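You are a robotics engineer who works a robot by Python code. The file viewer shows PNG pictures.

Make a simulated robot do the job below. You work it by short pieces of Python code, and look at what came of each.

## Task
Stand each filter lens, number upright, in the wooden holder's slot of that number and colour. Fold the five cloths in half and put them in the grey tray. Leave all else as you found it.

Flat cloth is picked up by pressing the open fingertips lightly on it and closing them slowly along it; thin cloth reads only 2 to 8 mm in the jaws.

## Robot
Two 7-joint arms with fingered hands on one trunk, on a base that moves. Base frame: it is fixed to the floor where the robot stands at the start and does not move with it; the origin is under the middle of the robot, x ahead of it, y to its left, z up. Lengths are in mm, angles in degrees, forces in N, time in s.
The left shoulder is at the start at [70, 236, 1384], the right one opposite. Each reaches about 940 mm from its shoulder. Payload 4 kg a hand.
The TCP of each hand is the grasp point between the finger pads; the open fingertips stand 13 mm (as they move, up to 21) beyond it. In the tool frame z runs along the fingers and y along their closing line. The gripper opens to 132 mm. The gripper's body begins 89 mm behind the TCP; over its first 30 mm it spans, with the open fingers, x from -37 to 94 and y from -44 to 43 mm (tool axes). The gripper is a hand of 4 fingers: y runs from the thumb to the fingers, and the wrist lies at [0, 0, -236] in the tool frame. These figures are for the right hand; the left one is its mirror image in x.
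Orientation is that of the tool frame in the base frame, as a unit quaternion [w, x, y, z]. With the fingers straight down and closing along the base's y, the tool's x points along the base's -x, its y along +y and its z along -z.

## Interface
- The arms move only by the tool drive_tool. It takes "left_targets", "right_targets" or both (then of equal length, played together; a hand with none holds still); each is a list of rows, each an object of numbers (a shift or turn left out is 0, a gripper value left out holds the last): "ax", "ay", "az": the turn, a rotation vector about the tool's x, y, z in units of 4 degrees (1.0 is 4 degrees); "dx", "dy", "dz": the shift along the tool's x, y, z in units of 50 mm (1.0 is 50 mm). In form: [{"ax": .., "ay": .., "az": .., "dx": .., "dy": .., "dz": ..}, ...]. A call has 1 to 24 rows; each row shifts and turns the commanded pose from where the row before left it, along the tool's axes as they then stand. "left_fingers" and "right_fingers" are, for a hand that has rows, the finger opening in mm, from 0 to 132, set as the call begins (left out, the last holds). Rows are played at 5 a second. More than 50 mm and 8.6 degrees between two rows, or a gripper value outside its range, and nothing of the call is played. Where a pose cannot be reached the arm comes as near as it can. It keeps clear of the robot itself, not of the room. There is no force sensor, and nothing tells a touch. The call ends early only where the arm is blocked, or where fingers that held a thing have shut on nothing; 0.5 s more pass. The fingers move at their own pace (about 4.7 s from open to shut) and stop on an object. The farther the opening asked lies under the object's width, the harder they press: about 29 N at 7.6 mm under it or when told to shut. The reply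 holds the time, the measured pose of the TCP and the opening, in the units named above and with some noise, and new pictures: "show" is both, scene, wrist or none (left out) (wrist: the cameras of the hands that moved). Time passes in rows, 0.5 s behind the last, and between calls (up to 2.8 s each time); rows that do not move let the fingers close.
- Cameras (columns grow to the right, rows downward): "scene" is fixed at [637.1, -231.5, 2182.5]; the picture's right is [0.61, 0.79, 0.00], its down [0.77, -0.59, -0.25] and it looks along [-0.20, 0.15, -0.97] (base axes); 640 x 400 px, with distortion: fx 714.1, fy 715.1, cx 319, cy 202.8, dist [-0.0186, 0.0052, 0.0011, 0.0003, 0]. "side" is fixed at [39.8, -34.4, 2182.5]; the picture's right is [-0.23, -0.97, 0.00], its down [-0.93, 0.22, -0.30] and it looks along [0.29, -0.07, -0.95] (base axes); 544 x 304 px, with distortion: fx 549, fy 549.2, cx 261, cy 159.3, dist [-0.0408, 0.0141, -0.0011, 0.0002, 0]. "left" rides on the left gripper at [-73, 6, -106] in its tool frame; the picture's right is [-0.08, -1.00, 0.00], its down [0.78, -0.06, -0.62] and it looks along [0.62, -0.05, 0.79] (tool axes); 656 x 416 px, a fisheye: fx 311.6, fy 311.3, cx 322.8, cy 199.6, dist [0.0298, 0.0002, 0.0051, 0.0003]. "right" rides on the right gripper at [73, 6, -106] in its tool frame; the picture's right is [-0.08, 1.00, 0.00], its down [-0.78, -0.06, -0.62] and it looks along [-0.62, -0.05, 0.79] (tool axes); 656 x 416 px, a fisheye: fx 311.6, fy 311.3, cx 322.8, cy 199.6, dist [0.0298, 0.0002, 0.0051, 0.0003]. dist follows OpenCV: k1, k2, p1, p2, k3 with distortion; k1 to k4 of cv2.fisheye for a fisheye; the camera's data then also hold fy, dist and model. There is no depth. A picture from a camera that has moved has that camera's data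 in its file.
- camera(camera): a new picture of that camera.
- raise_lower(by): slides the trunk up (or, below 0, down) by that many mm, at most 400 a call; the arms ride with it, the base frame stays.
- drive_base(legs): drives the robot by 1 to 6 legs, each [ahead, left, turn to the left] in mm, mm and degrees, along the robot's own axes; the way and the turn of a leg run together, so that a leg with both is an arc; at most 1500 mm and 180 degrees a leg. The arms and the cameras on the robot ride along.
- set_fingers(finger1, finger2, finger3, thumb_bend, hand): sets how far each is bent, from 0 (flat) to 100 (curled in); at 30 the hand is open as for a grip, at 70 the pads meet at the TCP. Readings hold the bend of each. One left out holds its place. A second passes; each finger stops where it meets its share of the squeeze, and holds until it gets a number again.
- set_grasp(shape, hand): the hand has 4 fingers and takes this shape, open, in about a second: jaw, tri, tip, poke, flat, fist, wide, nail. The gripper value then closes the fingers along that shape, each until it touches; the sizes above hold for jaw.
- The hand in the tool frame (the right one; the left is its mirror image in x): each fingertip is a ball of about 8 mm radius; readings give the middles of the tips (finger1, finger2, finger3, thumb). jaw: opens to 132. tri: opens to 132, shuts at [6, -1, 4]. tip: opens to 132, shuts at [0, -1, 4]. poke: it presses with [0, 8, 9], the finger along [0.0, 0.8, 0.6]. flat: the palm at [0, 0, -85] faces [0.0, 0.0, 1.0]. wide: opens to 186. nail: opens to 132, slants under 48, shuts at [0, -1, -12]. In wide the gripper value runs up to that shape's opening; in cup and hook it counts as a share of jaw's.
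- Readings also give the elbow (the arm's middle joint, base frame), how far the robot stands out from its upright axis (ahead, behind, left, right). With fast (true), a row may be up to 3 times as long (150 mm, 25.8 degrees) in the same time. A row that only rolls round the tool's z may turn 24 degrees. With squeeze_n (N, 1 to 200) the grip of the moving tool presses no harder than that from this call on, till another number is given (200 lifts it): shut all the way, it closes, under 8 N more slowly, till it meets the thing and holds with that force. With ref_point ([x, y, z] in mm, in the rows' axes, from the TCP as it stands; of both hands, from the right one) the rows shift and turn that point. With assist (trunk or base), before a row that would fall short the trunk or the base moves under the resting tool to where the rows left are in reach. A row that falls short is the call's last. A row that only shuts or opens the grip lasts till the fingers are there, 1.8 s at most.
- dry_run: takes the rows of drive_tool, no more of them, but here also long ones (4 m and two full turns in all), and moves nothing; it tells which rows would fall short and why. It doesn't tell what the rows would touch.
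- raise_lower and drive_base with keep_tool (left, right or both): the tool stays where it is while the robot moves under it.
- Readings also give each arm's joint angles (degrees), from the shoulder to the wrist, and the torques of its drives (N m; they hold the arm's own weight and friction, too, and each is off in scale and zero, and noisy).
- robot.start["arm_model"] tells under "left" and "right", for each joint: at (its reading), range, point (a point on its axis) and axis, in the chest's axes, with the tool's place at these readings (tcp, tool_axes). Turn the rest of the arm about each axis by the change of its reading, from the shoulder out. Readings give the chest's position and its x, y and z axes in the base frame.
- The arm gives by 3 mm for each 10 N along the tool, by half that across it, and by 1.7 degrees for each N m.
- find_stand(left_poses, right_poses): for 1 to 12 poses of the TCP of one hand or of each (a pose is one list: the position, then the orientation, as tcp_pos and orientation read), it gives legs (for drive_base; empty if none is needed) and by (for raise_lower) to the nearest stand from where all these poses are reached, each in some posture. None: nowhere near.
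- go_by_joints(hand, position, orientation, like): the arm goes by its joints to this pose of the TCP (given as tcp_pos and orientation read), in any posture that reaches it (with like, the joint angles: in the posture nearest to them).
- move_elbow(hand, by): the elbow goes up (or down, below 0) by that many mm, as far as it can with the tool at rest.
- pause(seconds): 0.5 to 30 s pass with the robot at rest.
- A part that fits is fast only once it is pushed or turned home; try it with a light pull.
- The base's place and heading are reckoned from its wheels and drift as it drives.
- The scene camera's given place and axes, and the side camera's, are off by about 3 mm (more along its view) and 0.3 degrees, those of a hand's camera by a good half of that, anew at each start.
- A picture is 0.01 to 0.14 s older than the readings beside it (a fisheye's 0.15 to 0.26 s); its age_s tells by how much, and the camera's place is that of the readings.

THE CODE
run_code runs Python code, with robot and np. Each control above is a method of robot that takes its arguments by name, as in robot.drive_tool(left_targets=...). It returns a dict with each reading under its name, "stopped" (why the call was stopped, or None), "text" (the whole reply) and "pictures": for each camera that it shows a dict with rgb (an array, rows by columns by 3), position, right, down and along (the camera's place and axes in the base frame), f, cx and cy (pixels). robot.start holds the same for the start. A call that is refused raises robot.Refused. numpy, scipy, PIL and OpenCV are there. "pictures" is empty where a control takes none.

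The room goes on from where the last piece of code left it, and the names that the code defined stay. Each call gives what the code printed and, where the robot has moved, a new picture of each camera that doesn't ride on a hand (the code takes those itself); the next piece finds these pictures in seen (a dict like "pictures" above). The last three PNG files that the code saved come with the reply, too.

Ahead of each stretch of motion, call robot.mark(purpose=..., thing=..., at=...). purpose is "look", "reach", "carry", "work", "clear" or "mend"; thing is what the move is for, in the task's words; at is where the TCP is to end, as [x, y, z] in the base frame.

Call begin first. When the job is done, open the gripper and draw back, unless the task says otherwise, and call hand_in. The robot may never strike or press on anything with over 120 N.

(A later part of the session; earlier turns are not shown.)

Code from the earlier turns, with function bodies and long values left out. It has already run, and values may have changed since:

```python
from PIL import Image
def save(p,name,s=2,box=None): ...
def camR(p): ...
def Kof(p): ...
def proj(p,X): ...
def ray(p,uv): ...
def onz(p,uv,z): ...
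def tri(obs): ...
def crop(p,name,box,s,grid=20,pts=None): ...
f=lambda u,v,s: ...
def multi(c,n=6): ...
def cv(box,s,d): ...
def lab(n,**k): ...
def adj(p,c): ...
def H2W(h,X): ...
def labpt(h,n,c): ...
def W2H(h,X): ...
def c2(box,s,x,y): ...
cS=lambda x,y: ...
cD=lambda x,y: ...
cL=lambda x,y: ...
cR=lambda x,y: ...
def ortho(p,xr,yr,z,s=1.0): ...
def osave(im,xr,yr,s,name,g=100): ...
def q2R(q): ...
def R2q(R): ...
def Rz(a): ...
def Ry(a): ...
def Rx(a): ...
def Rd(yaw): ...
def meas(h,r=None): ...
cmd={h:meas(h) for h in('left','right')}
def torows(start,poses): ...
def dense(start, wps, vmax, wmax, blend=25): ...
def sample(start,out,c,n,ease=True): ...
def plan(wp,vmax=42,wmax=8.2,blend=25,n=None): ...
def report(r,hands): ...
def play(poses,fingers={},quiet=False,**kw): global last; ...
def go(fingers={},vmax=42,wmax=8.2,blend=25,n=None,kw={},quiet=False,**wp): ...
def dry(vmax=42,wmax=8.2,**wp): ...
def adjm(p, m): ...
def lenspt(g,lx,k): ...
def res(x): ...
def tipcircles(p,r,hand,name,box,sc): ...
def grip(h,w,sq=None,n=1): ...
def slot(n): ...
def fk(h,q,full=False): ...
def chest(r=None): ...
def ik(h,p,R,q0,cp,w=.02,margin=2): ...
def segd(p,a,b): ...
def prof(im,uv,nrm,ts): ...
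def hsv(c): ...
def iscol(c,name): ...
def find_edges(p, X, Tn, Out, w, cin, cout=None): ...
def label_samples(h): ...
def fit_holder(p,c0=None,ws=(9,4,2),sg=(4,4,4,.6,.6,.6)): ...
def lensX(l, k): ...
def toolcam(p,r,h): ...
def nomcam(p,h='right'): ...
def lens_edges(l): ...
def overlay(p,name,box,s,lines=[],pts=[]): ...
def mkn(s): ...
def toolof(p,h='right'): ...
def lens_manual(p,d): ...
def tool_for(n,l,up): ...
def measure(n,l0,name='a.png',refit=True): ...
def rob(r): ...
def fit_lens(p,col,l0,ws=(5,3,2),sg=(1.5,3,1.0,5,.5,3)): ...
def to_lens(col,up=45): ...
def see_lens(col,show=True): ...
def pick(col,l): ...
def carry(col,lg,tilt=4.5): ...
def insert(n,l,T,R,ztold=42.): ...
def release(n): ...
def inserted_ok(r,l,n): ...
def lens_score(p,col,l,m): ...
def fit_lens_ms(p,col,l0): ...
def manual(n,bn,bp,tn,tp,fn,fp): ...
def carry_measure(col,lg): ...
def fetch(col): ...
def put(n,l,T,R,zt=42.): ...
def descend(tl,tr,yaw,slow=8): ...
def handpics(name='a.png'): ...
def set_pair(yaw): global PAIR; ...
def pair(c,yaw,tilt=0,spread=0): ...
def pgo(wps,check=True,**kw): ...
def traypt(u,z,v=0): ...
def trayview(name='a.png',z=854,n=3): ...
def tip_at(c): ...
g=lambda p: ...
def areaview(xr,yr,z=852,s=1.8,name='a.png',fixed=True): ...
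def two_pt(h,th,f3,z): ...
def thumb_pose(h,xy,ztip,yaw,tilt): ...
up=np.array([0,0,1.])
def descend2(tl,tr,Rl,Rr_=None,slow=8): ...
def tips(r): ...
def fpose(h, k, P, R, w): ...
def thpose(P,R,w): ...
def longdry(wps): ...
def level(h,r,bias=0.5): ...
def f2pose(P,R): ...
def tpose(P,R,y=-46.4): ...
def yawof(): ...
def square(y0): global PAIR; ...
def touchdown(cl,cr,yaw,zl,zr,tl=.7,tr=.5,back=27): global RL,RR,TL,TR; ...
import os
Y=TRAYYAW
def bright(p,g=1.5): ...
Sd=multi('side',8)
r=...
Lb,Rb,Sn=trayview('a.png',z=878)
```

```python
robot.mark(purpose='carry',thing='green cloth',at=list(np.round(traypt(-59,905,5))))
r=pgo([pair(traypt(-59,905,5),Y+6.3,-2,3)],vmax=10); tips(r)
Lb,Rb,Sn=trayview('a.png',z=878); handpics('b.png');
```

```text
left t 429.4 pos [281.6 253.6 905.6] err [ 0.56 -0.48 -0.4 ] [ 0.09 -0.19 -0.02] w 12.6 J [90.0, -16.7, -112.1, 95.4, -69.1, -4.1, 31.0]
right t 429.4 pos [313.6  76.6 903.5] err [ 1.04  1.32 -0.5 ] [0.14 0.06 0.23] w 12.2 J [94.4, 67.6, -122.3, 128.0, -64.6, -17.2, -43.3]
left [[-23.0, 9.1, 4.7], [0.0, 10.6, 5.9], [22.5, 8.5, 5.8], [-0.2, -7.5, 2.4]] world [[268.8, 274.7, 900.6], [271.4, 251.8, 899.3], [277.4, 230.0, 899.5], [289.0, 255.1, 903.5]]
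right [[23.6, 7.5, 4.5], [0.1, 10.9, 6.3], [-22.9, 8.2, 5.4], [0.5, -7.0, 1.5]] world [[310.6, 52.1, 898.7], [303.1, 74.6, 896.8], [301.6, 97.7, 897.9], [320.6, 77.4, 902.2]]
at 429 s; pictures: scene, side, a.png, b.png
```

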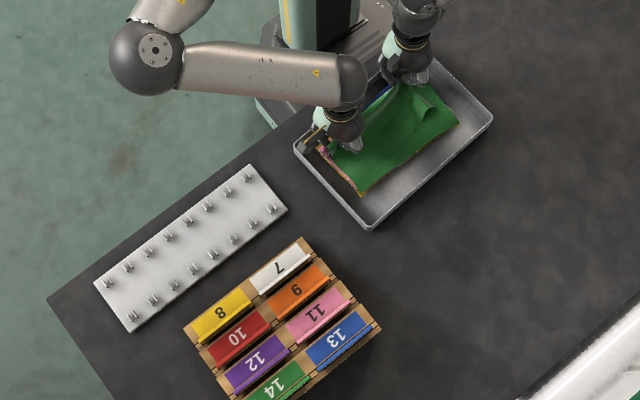

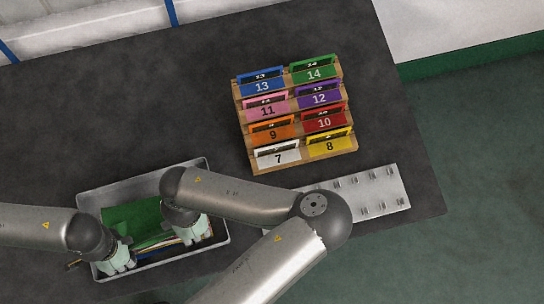

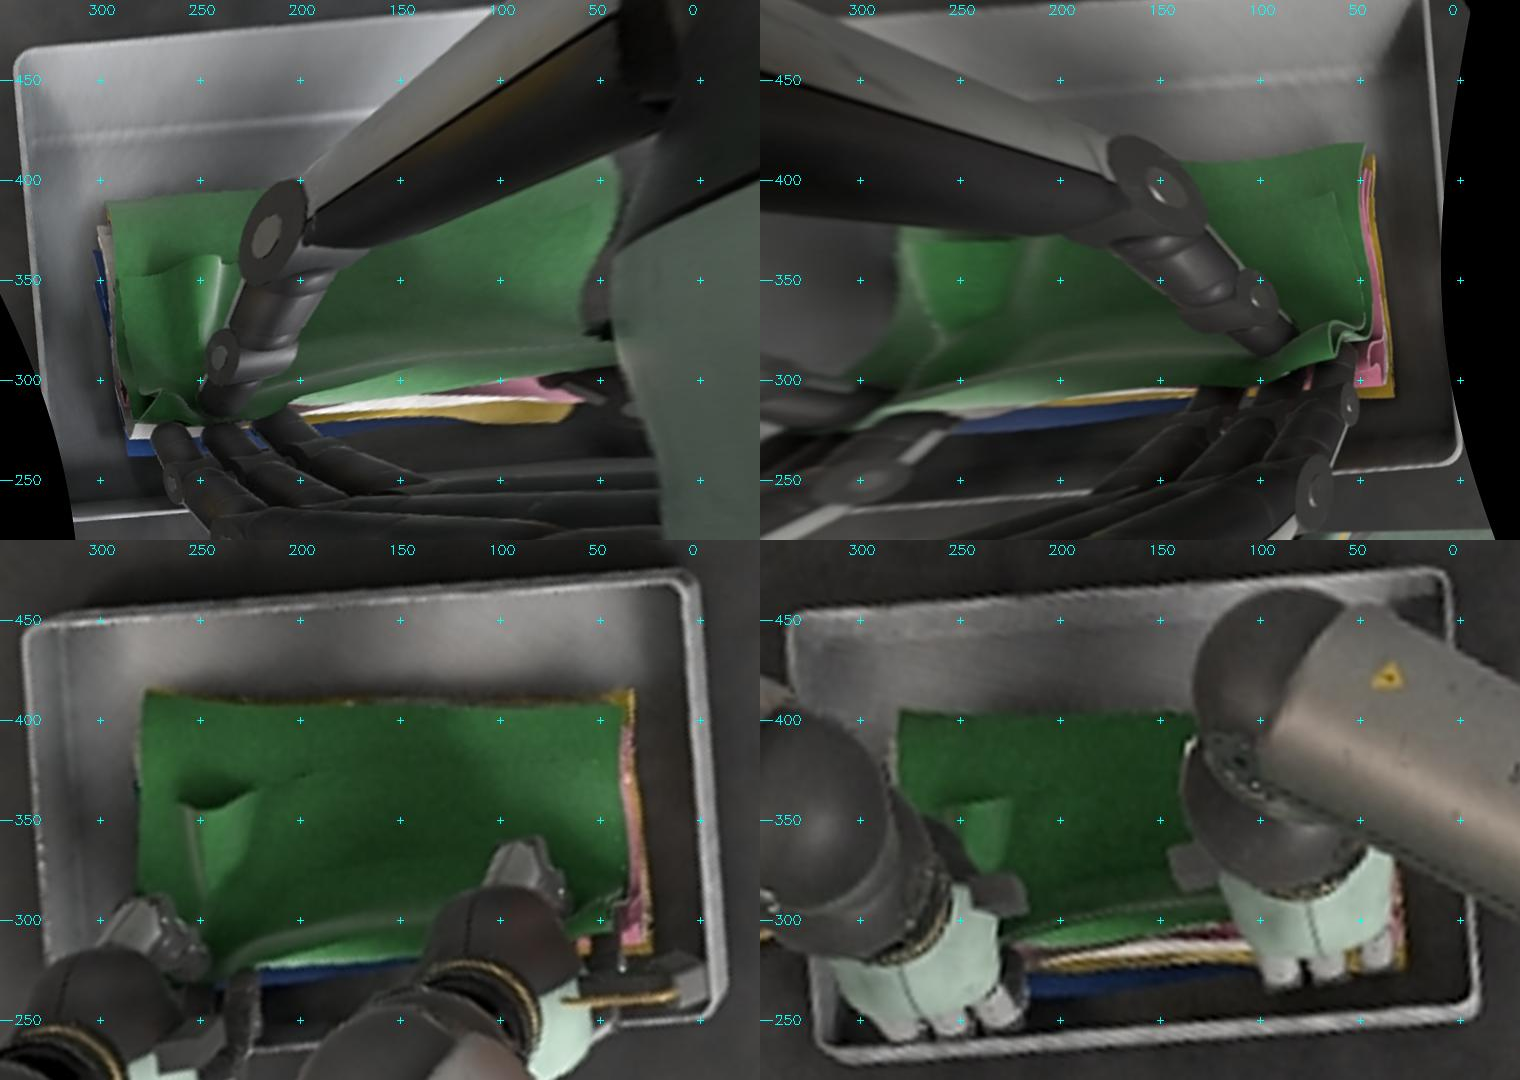

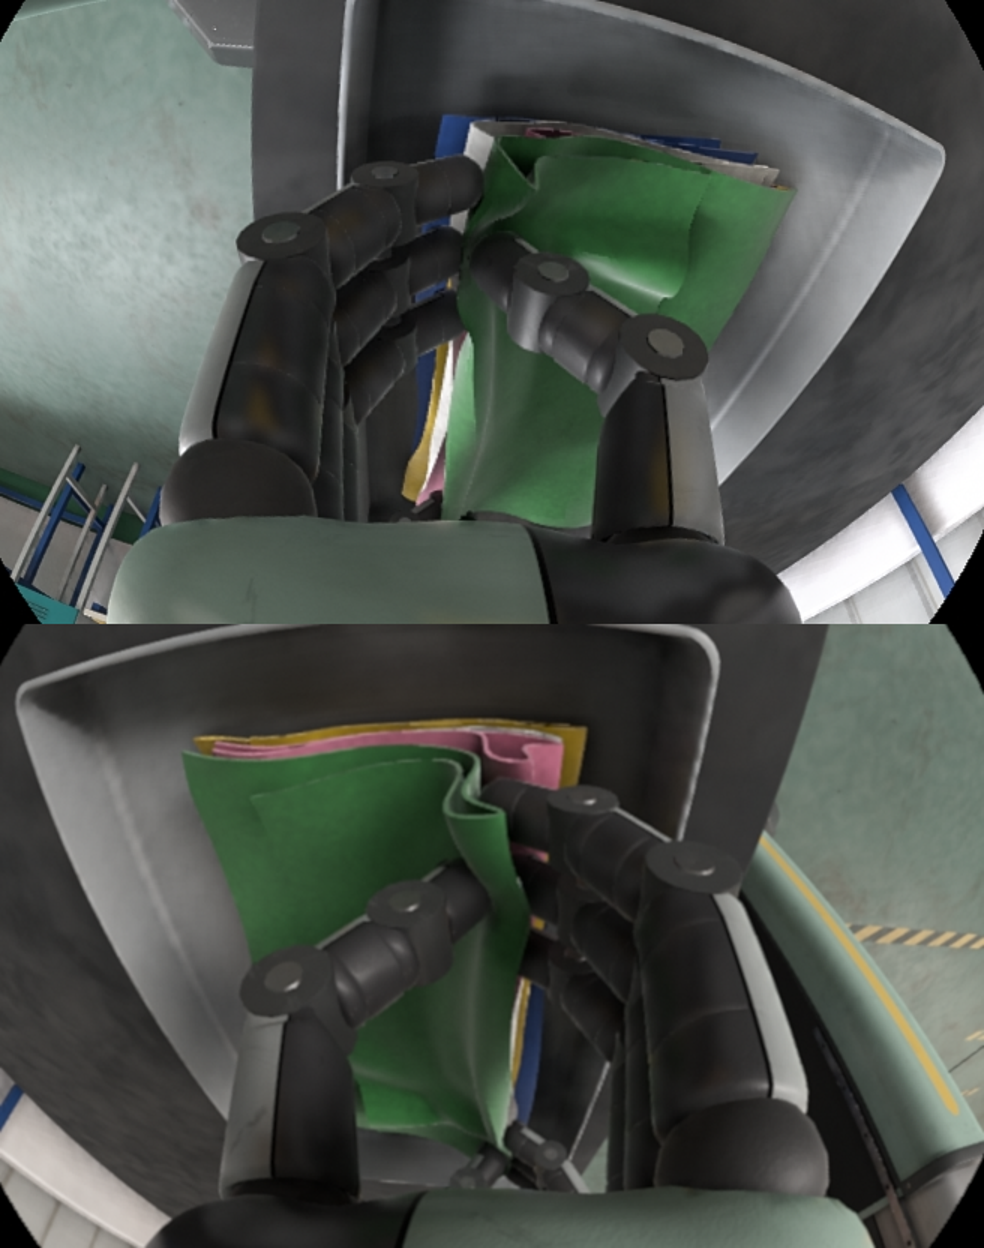

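```python
robot.mark(purpose='clear',thing='green cloth',at=list(np.round(traypt(-30,950,5))))
last=robot.set_fingers(thumb_bend=50,hand='left')
last=robot.set_fingers(thumb_bend=50,hand='right')
pl,Rl=cmd['left']; pr,Rr=cmd['right']; ex=Rz(Y)@np.array([1,0,0.])
Rn=Rz(Y+3)@Rd(90)
r=go(left=[(pl-ex*5+up*12,Rl),(pl-ex*3+up*32,Rl),(pl+ex*45+up*50,Rn)],right=[(pr-ex*22+up*8,Rr),(pr-ex*22+up*32,Rr),(pr+ex*20+up*50,Rn)],vmax=20,blend=10); tips(r)
Lb,Rb,Sn=trayview('a.png',z=880); handpics('b.png');
```

```text
left t 433.3 pos [327.  257.1 956.4] err [1.06 0.11 0.4 ] [ 0.16  0.01 -0.05] w 40.3 J [95.3, -12.8, -107.6, 92.3, -71.1, 4.3, 21.0]
right t 433.3 pos [333.5  77.5 953.7] err [ 0.98  0.93 -0.3 ] [ 0.16  0.01 -0.05] w 40.0 J [99.9, 66.6, -117.0, 127.9, -73.2, -7.9, -36.7]
left [[-23.0, 9.1, 4.7], [0.2, 7.9, 5.2], [22.5, 8.5, 5.8], [0.3, -41.7, 4.7]] world [[315.3, 278.9, 951.8], [319.2, 256.0, 951.2], [321.2, 233.8, 950.5], [368.5, 261.6, 951.7]]
right [[23.6, 7.5, 4.5], [-0.1, 8.8, 4.7], [-22.9, 8.2, 5.4], [-0.1, -42.0, 3.9]] world [[328.8, 53.2, 949.1], [324.7, 76.6, 949.0], [322.7, 99.3, 948.4], [375.2, 82.5, 949.8]]
at 433 s; pictures: scene, side, a.png, b.png
```

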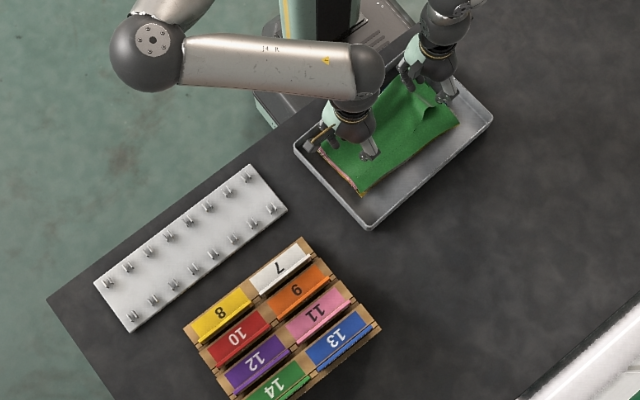

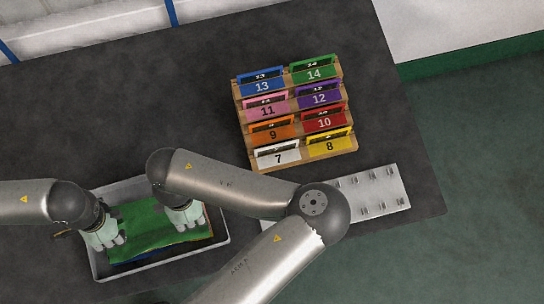

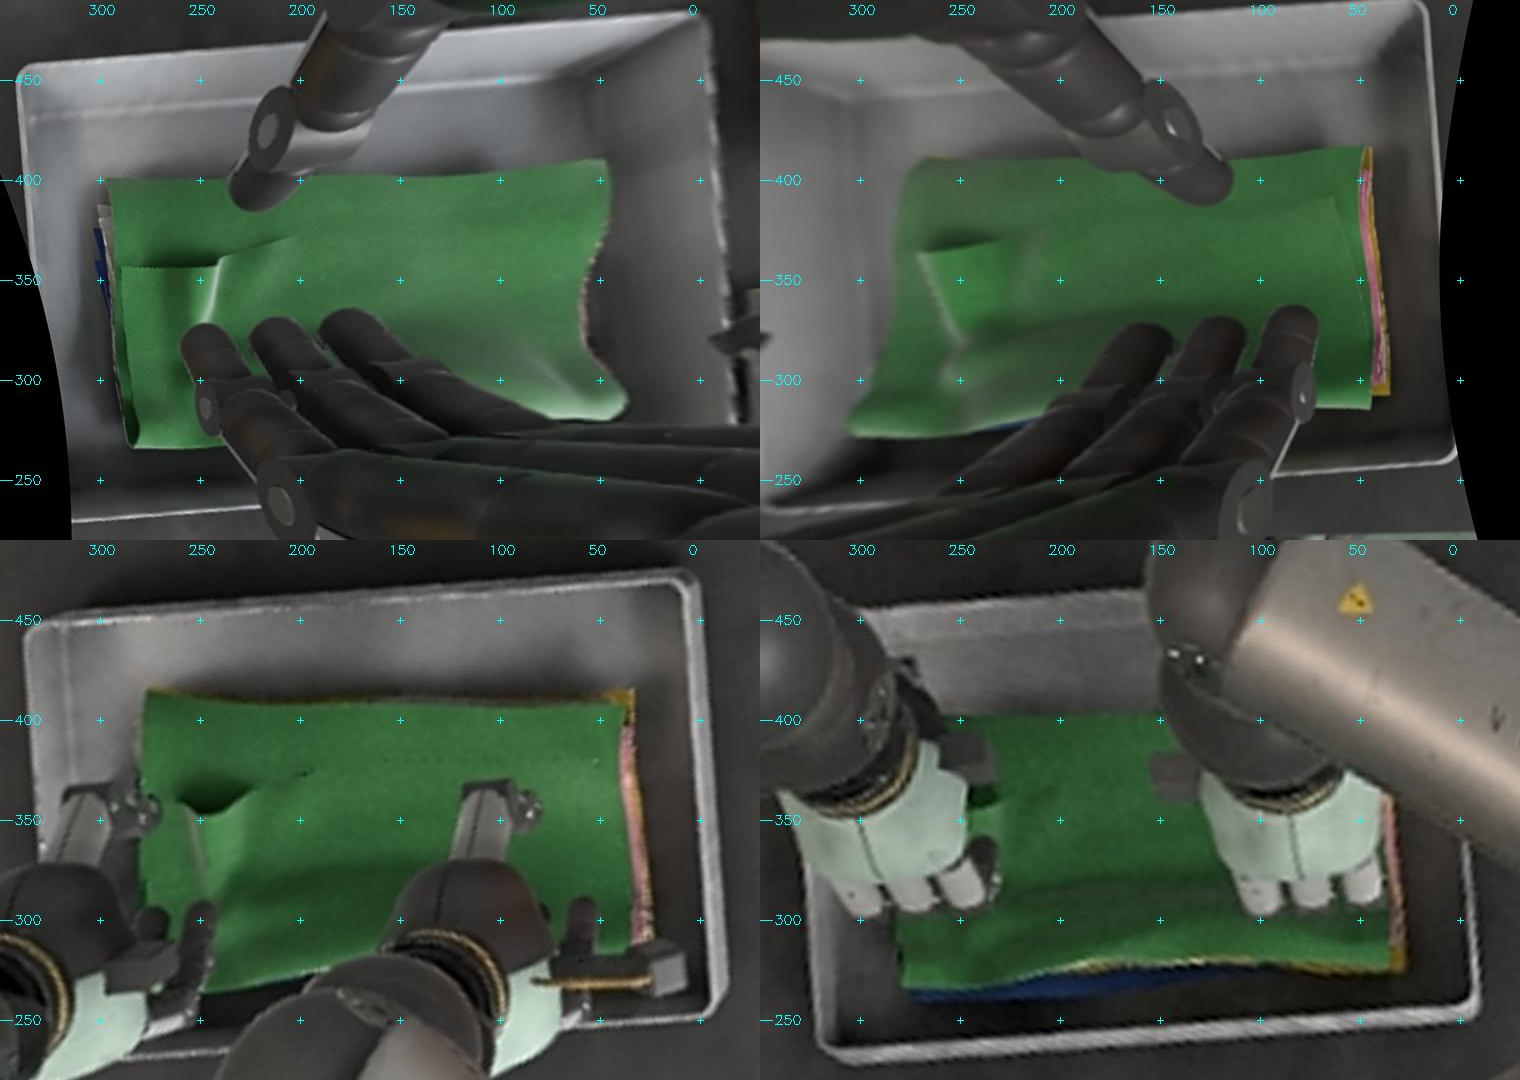

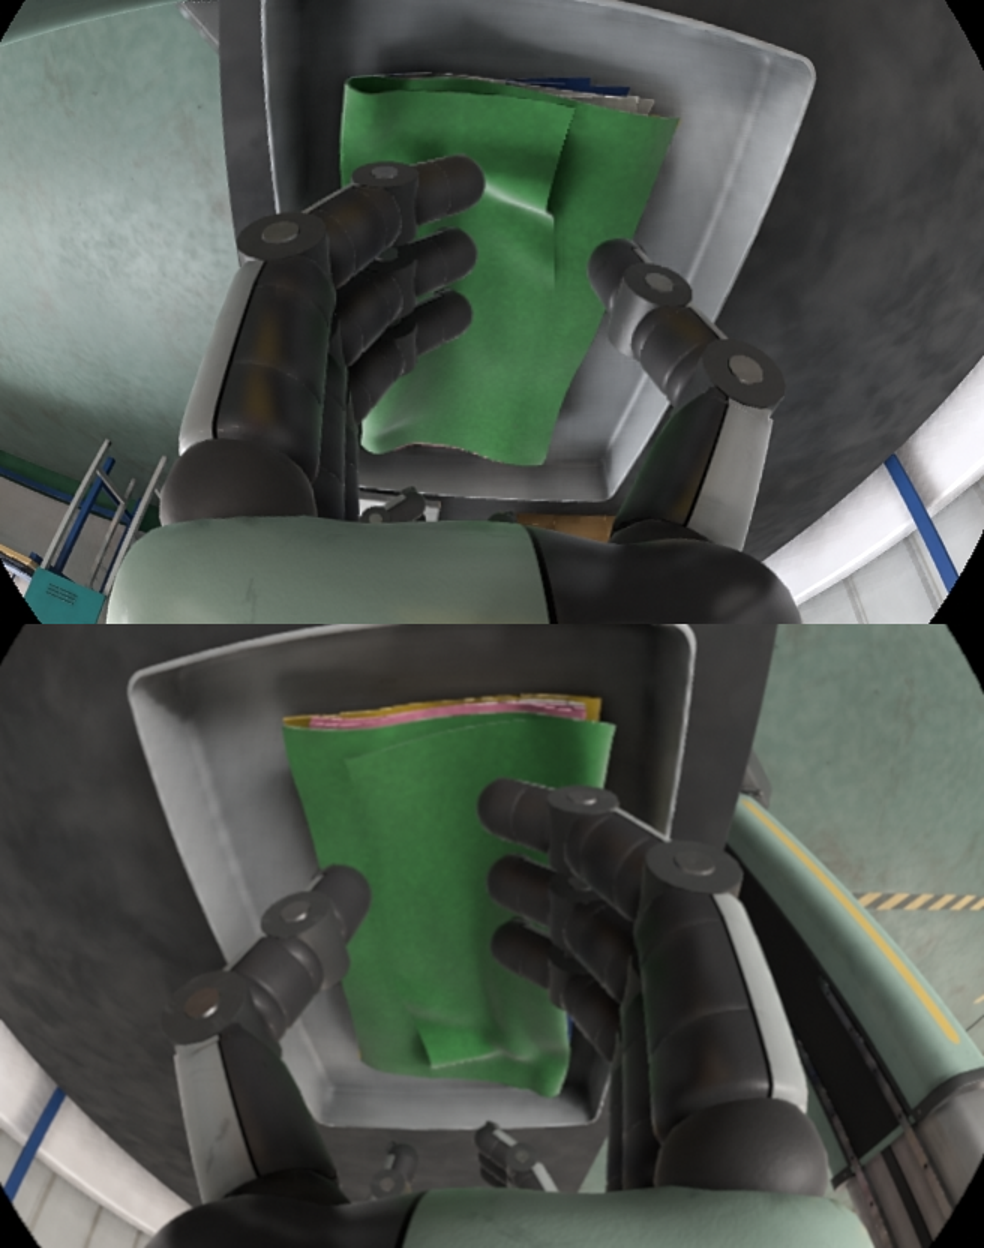

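```python
Lb=multi('left',8);Rb=multi('right',8)
def contrast(p,lo=40,hi=150):
    q=dict(p); g=p['rgb'].astype(float); q['rgb']=np.clip((g-lo)*255/(hi-lo),0,255).astype(np.uint8); return q
crop(contrast(Lb,20,160),'t1.png',(330,40,480,160),6); crop(contrast(Lb,40,160),'t2.png',(280,240,430,360),6)
Image.fromarray(np.hstack([np.array(Image.open('t1.png')),np.array(Image.open('t2.png'))])).save('a.png')
crop(contrast(Rb,30,130),'t1.png',(170,40,320,160),6); crop(contrast(Rb,30,130),'t2.png',(220,230,370,350),6)
Image.fromarray(np.hstack([np.array(Image.open('t1.png')),np.array(Image.open('t2.png'))])).save('b.png')
os.remove('t1.png'); os.remove('t2.png')
```

```text
at 433 s; pictures: a.png, b.png
```

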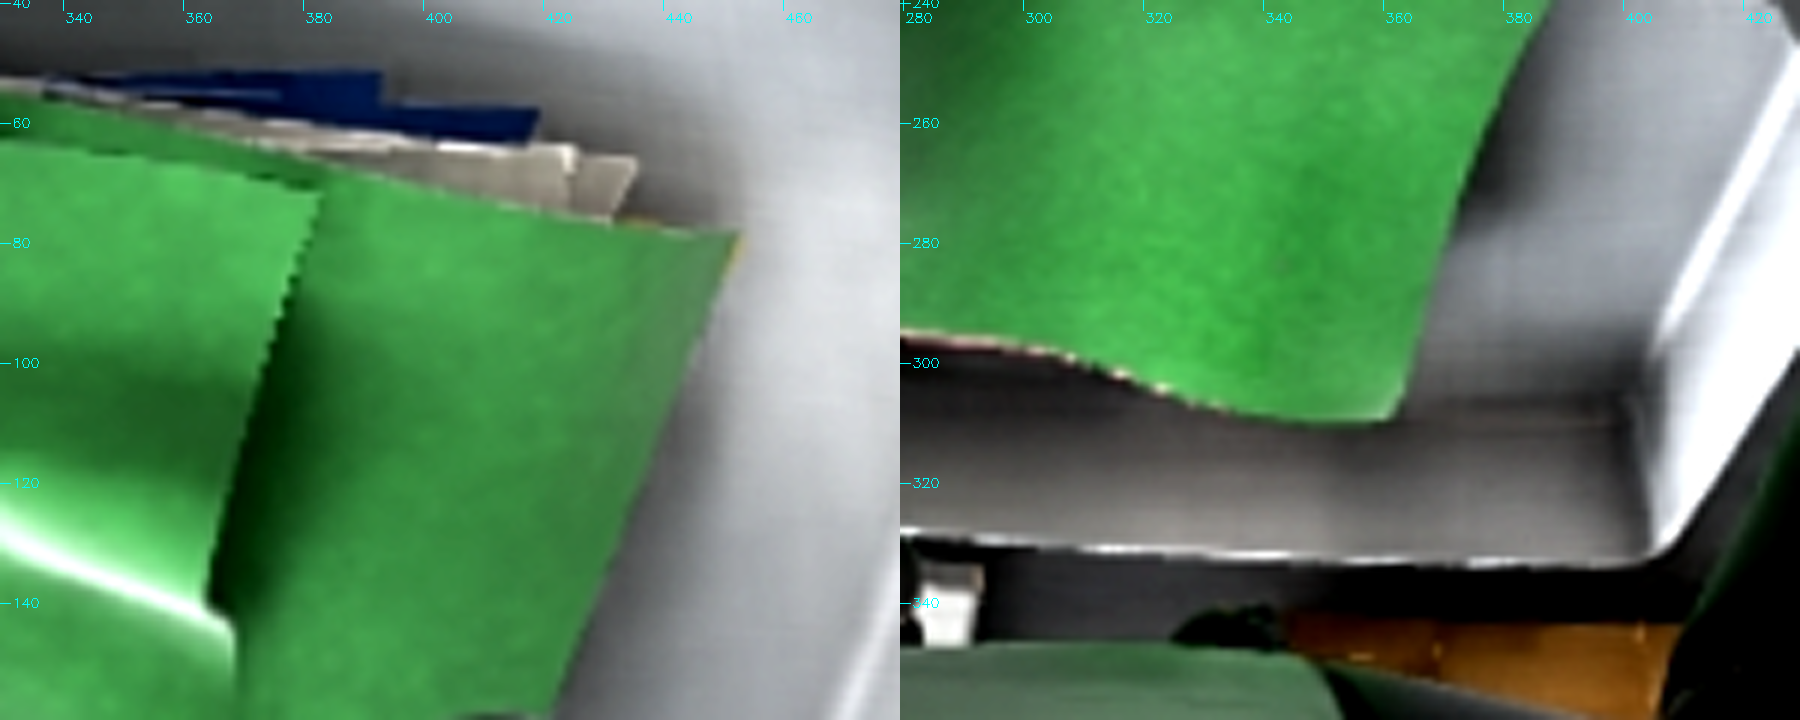

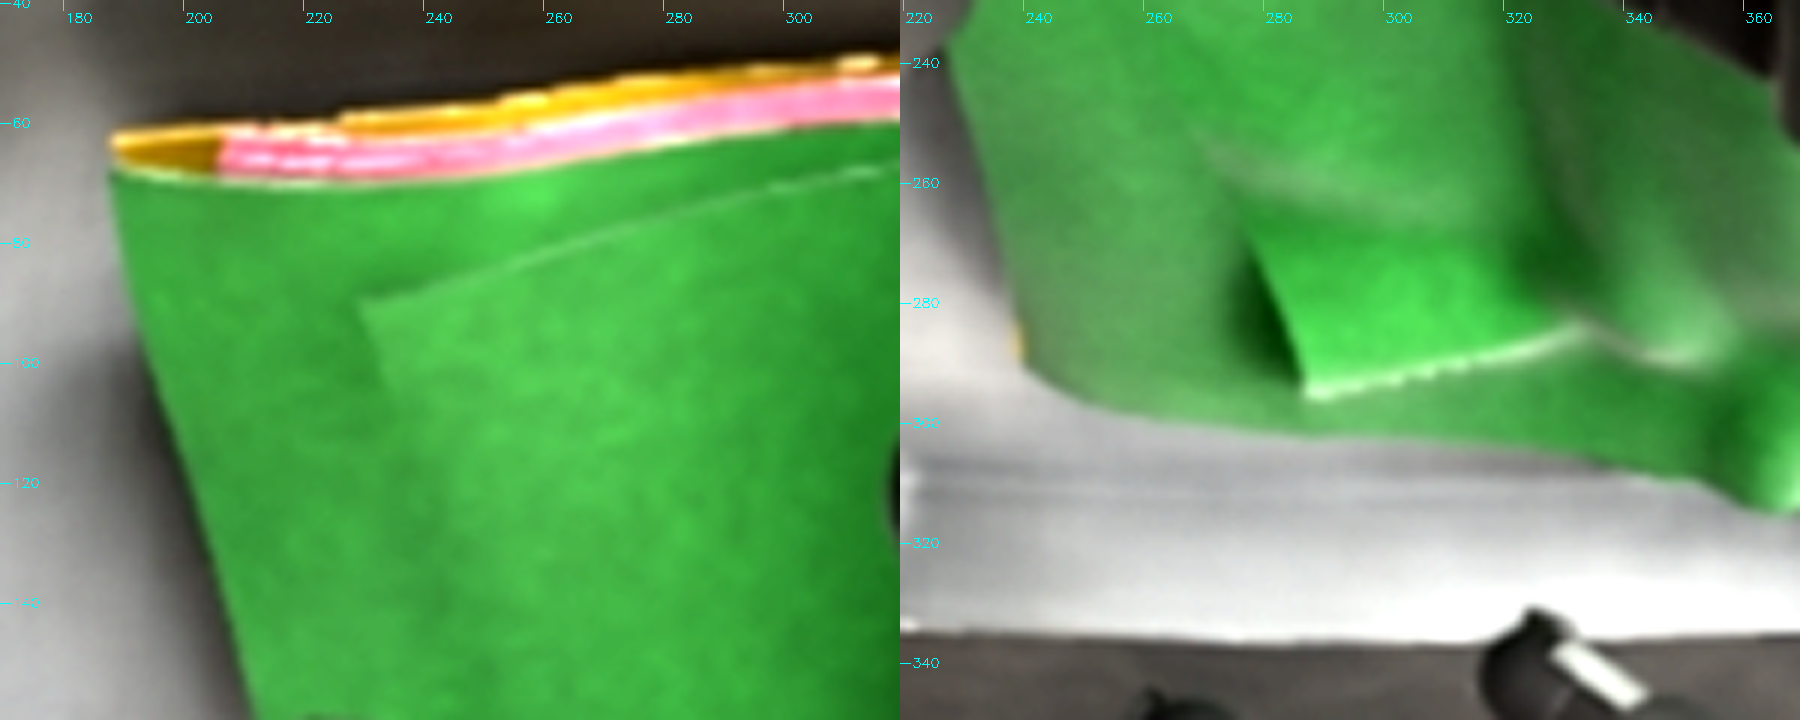

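```python
print('flute apex',tri([(Lb,(366,142.5)),(Rb,(287,296))]))
print('bottom L corner',tri([(Lb,(452.5,78)),(Rb,(240,290))]))
print('bottom R corner',tri([(Lb,(362,308.5)),(Rb,(187.5,68))]))
print('flute right foot',tri([(Lb,(369,192)),(Rb,(274,262))]))
for z in (868,874,880):
    print(z,'L top',onz(Lb,(383,72),z),'L bot',onz(Lb,(452.5,78),z),'R top',onz(Rb,(229.5,89.5),z),'R bot',onz(Rb,(187.5,68),z))
# side edge heights: left end silhouette from right cam
for uv in [(255,299),(285,302),(320,304),(350,309),(366,315)]:
    r_=ray(Rb,uv); t=(290-Rb['position'][1])/r_[1]; print(uv,Rb['position']+t*r_)
for uv in [(355,309.5),(335,308),(315,301),(295,296),(270,297)]:
    r_=ray(Lb,uv); t=(50-Lb['position'][1])/r_[1]; print(uv,Lb['position']+t*r_)
```

```text
flute apex (array([358.73, 247.9 , 895.03]), [array([4.9, 1.2]), array([ 3.3, -0.6])])
bottom L corner (array([416.  , 293.74, 858.56]), [array([5.8, 2.1]), array([ 3.6, -1.2])])
bottom R corner (array([414.53,  47.61, 879.82]), [array([2.4, 1. ]), array([ 4.6, -1.1])])
flute right foot (array([370.71, 207.67, 888.45]), [array([1.2, 0.3]), array([ 1. , -0.2])])
868 L top [360.  286.9 868. ] L bot [406.67 295.48 868.  ] R top [395.72  66.98 868.  ] R bot [422.94  50.97 868.  ]
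874 L top [358.56 288.17 874.  ] L bot [403.79 296.48 874.  ] R top [393.9   65.02 874.  ] R bot [420.27  49.51 874.  ]
880 L top [357.12 289.44 880.  ] L bot [400.92 297.49 880.  ] R top [392.08  63.05 880.  ] R bot [417.6   48.05 880.  ]
(255, 299) [400.23 290.   873.72]
(285, 302) [367.39 290.   875.48]
(320, 304) [329.97 290.   876.52]
(350, 309) [298.17 290.   882.38]
(366, 315) [281.66 290.   889.96]
(355, 309.5) [402.97  50.   882.34]
(335, 308) [380.91  50.   882.71]
(315, 301) [359.28  50.   876.41]
(295, 296) [337.63  50.   873.02]
(270, 297) [311.49  50.   878.52]
at 433 s; pictures: none, as the robot has not moved
```

```python
Rt=Rz(Y)@Ry(14)@Rd(90); TH=np.array([0,-41.8,4.3])
def thp(P,R=None):
    R=Rt if R is None else R
    return np.array(P,float)-R@TH,R
PT={'left':np.array([340.,275,888]),'right':np.array([375.,75,886])}
robot.mark(purpose='mend',thing='green cloth',at=list(np.round((thp(PT['left'])[0]+thp(PT['right'])[0])/2)))
W={h:[thp(PT[h]+up*22),thp(PT[h])] for h in PT}
ps=plan(W,vmax=18,blend=10)
d=robot.dry_run(**{h+'_targets':torows(cmd[h],p) for h,p in ps.items()}); print(d['text'][:300])
if 'every row is in reach' in d['text']:
    r=play(ps); tips(r)
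Lb,Rb,Sn=trayview('a.png',z=876); handpics('b.png');
```

```text
every row is in reach
left fingertips at the last pose, as now bent (base frame): [[291.0, 295.0, 899.0], [292.0, 272.0, 899.0], [294.0, 249.0, 899.0], [341.0, 276.0, 888.0]]
right fingertips at the last pose, as now bent (base frame): [[329.0, 50.0, 897.0], [326.0, 73.0, 896.0], [326.0, 96.0, 897.0
left t 434.7 pos [301.9 273.3 902. ] err [ 1.34  0.85 -0.28] [ 0.03 -0.26 -0.19] w 40.3 J [88.0, -10.0, -112.2, 86.1, -65.8, 12.9, 9.4]
right t 434.7 pos [336.8  73.2 899.6] err [ 1.24  0.75 -0.68] [ 0.04 -0.11 -0.11] w 40.0 J [93.5, 55.1, -120.5, 110.2, -72.2, 3.2, -39.8]
left [[-23.0, 9.1, 4.7], [0.2, 7.9, 5.2], [22.5, 8.5, 5.8], [0.3, -41.7, 4.7]] world [[290.6, 295.6, 899.6], [293.0, 272.6, 898.8], [293.7, 250.3, 898.4], [341.2, 275.4, 887.5]]
right [[23.6, 7.5, 4.5], [-0.1, 8.8, 4.7], [-22.9, 8.2, 5.4], [-0.1, -42.0, 3.9]] world [[329.9, 49.1, 897.0], [327.1, 72.7, 897.1], [326.1, 95.5, 896.3], [376.6, 75.8, 885.7]]
at 435 s; pictures: scene, side, a.png, b.png
```

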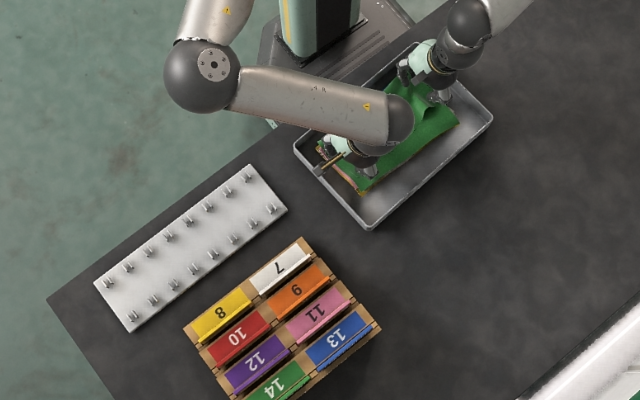

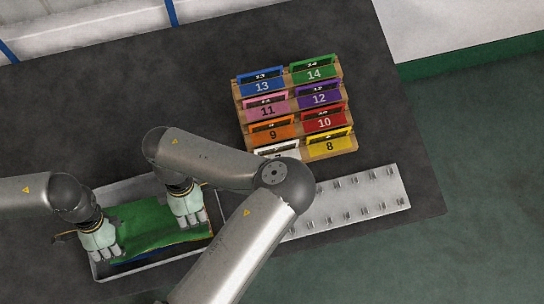

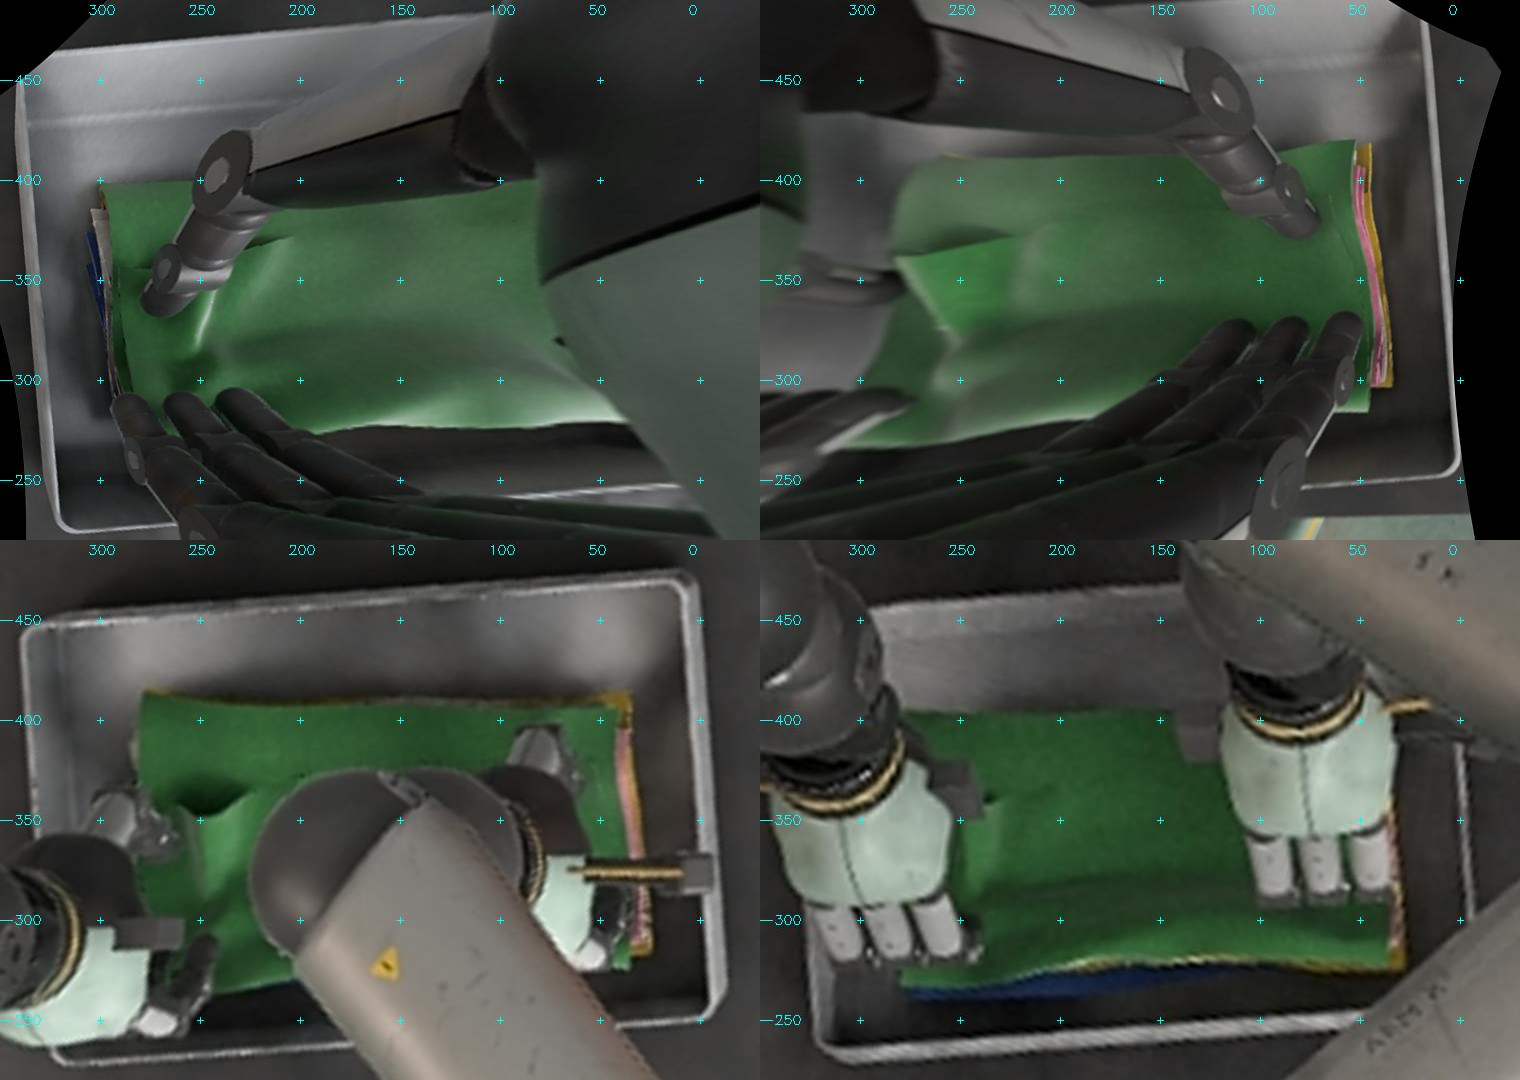

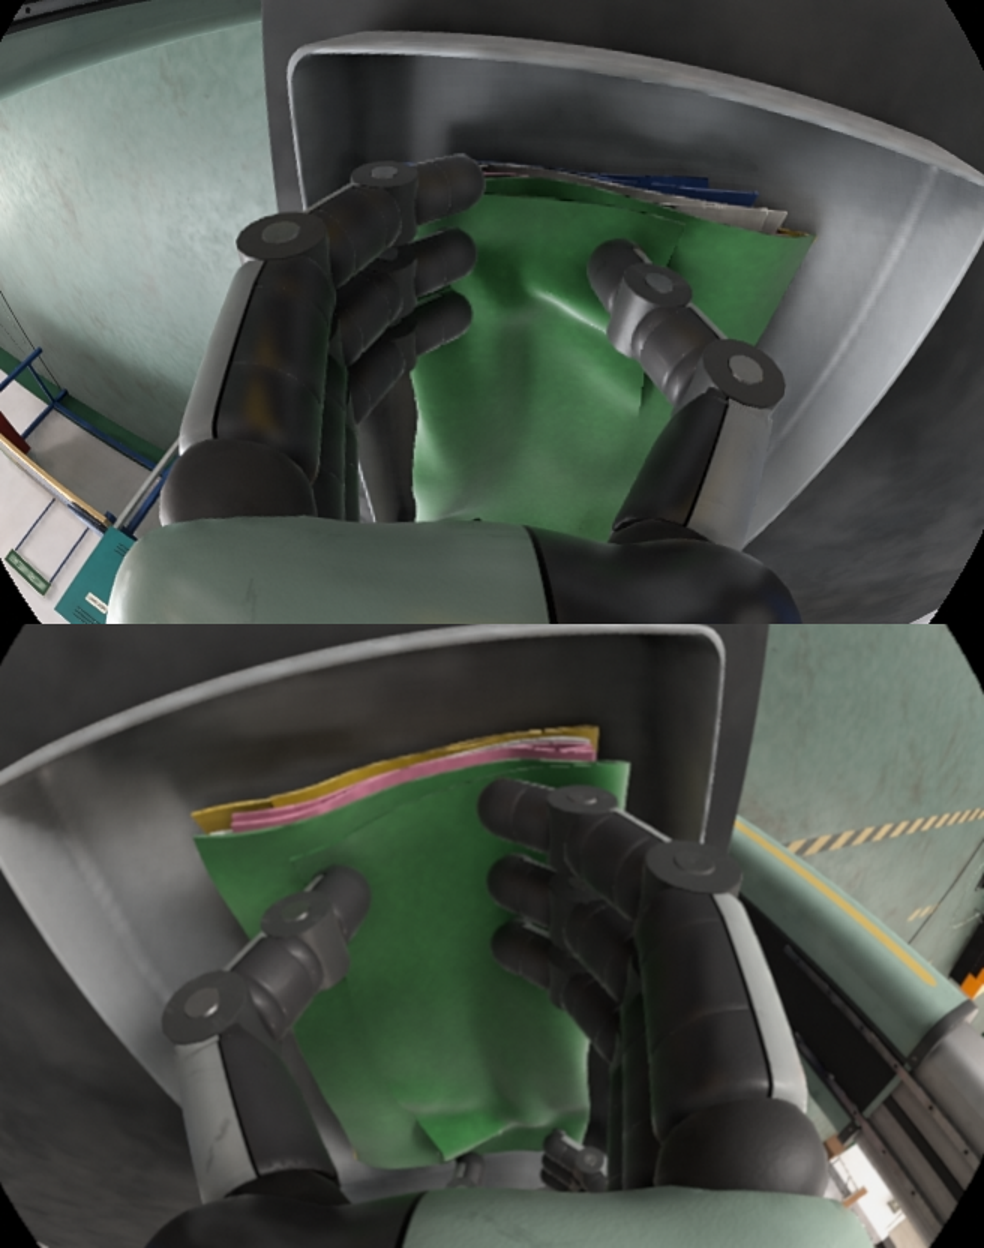

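```python
base={h:meas(h)[0][2]-cmd[h][0][2] for h in cmd}; base={'left':-0.1,'right':-0.4}
done=set()
for i in range(7):
    hs=[h for h in cmd if h not in done]
    if not hs: break
    for h in hs: PT[h]=PT[h]-up*(3 if i<2 else 2)
    r=play({h:[thp(PT[h])] for h in hs},quiet=True)
    for h in hs:
        er=meas(h)[0][2]-cmd[h][0][2]-base[h]
        print(i,h,PT[h][2],round(er,2),r[h+'_fingertips'][3],r[h+'_joint torques'])
        if er>0.65: done.add(h)
Lb,Rb,Sn=trayview('a.png',z=872); handpics('b.png');
```

```text
0 left 885.0 0.02 [0.3, -41.7, 4.7] [20.83, 0.81, 5.92, -0.52, 0.06, 0.31, 0.13]
0 right 883.0 0.32 [-0.1, -42.0, 3.9] [14.2, -1.04, 6.93, 0.93, -0.24, 0.03, 0.16]
1 left 882.0 0.42 [0.3, -41.7, 4.7] [20.14, 0.76, 5.71, -0.53, 0.1, 0.31, 0.18]
1 right 880.0 1.32 [-0.1, -42.0, 3.9] [13.96, -0.63, 6.38, 1.45, -0.15, -0.01, 0.2]
2 left 880.0 -0.68 [0.3, -41.7, 4.7] [19.44, 1.74, 5.64, 0.19, 0.12, 0.24, 0.24]
3 left 878.0 0.22 [0.3, -41.7, 4.7] [19.46, 0.54, 5.19, 0.21, 0.14, 0.39, 0.16]
4 left 876.0 0.92 [0.3, -41.7, 4.7] [19.01, 0.73, 4.75, 0.01, 0.24, 0.3, 0.16]
at 438 s; pictures: scene, side, a.png, b.png
```

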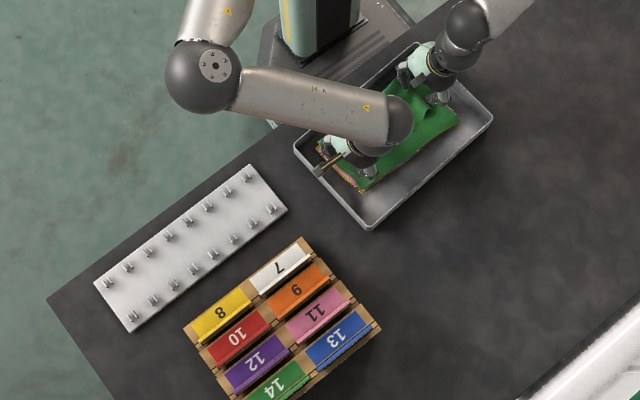

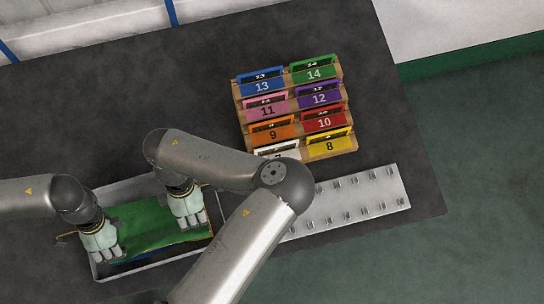

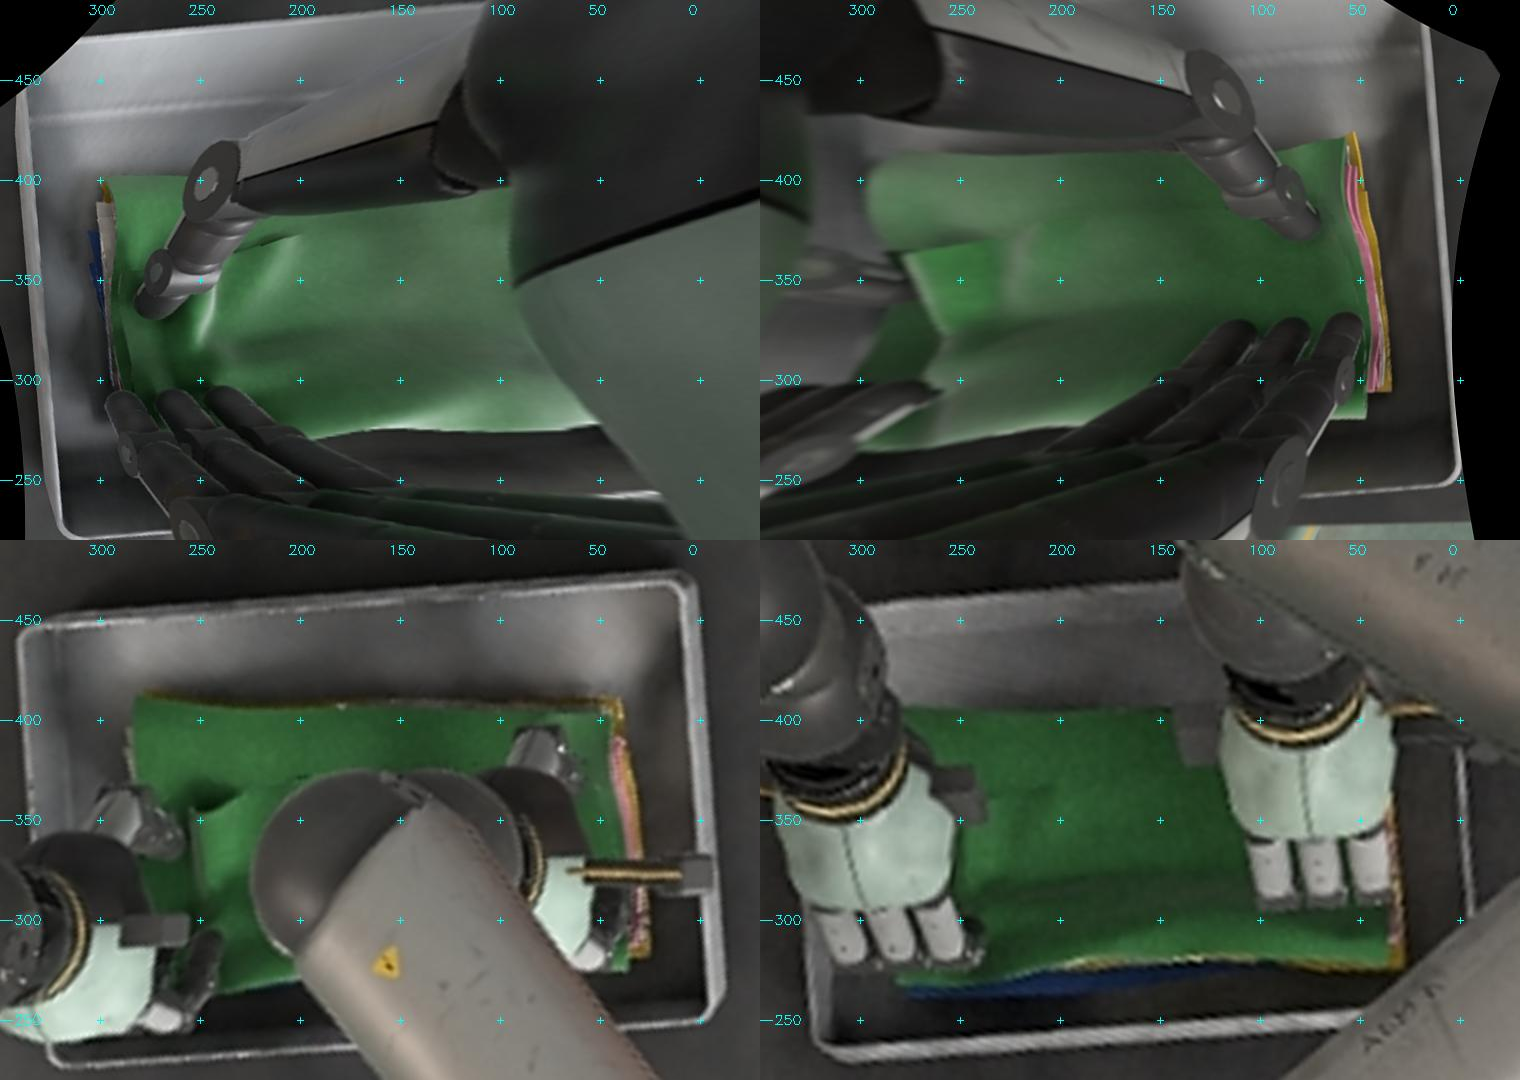

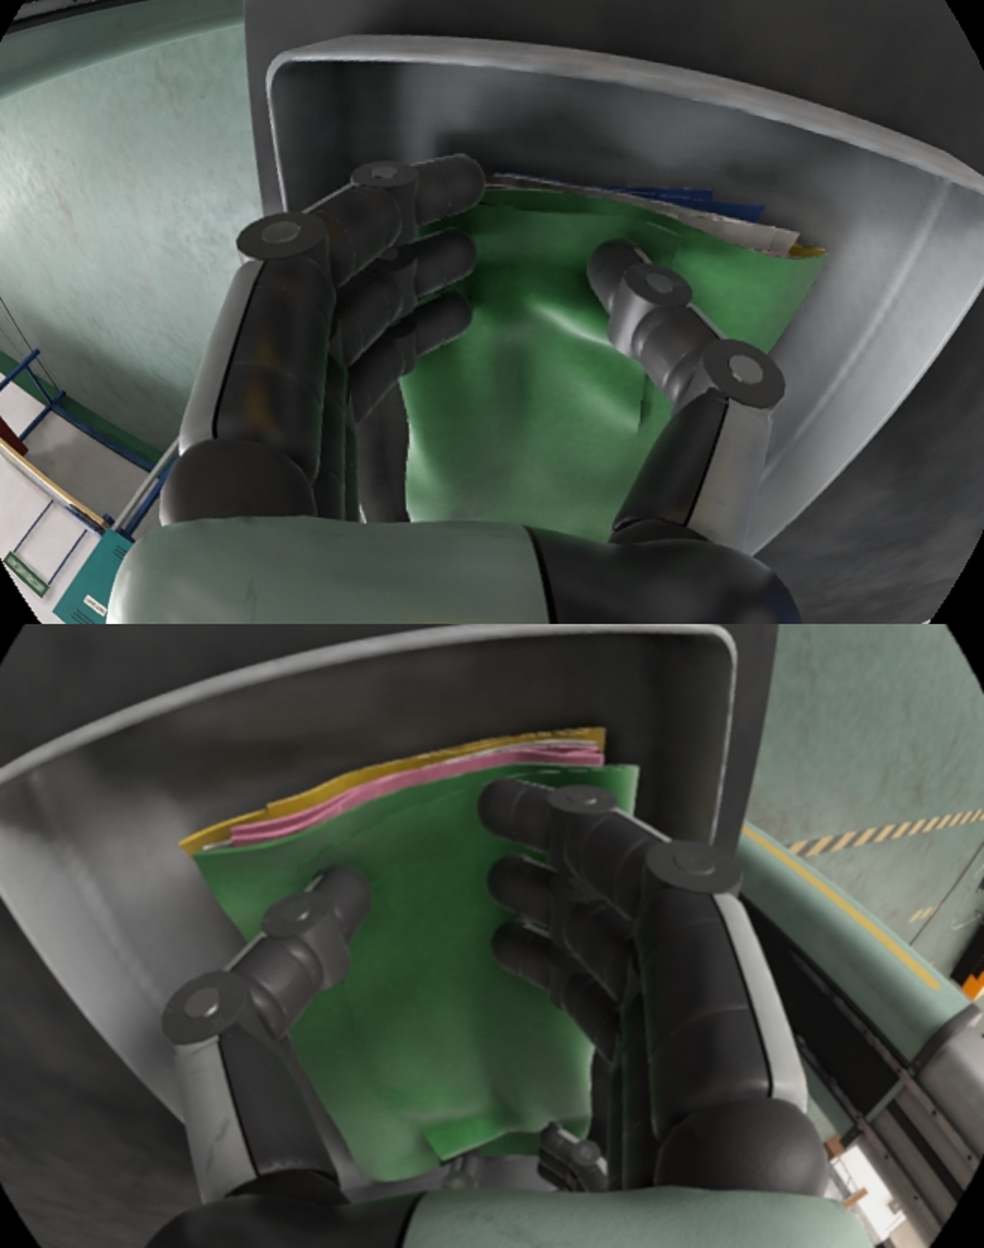

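```python
PT['left']=np.array([340.,275,881]); PT['right']=np.array([375.,75,883.5])
D={'left':np.array([52.,7,0]),'right':np.array([25.,-15,0])}
ps={h:[thp(PT[h])]+[thp(PT[h]+D[h]*a) for a in(.05,.13,.22,.3)] for h in PT}
r=play(ps); tips(r)
Lb,Rb,Sn=trayview('a.png',z=875); handpics('b.png');
```

```text
left t 439.1 pos [316.5 274.9 895. ] err [ 0.34  0.35 -0.28] [ 0.03 -0.26 -0.19] w 40.3 J [87.6, -10.3, -113.1, 83.0, -65.5, 13.8, 6.8]
right t 439.1 pos [344.4  69.  897.3] err [ 1.34  1.05 -0.48] [ 0.04 -0.11 -0.11] w 40.0 J [93.2, 54.8, -120.3, 108.3, -72.1, 3.6, -41.2]
left [[-23.0, 9.1, 4.7], [0.2, 7.9, 5.2], [22.5, 8.5, 5.8], [0.3, -41.7, 4.7]] world [[305.2, 297.2, 892.6], [307.6, 274.2, 891.8], [308.3, 251.9, 891.4], [355.8, 277.0, 880.5]]
right [[23.6, 7.5, 4.5], [-0.1, 8.8, 4.7], [-22.9, 8.2, 5.4], [-0.1, -42.0, 3.9]] world [[337.5, 44.9, 894.7], [334.7, 68.5, 894.8], [333.7, 91.3, 894.0], [384.2, 71.6, 883.4]]
at 439 s; pictures: scene, side, a.png, b.png
```

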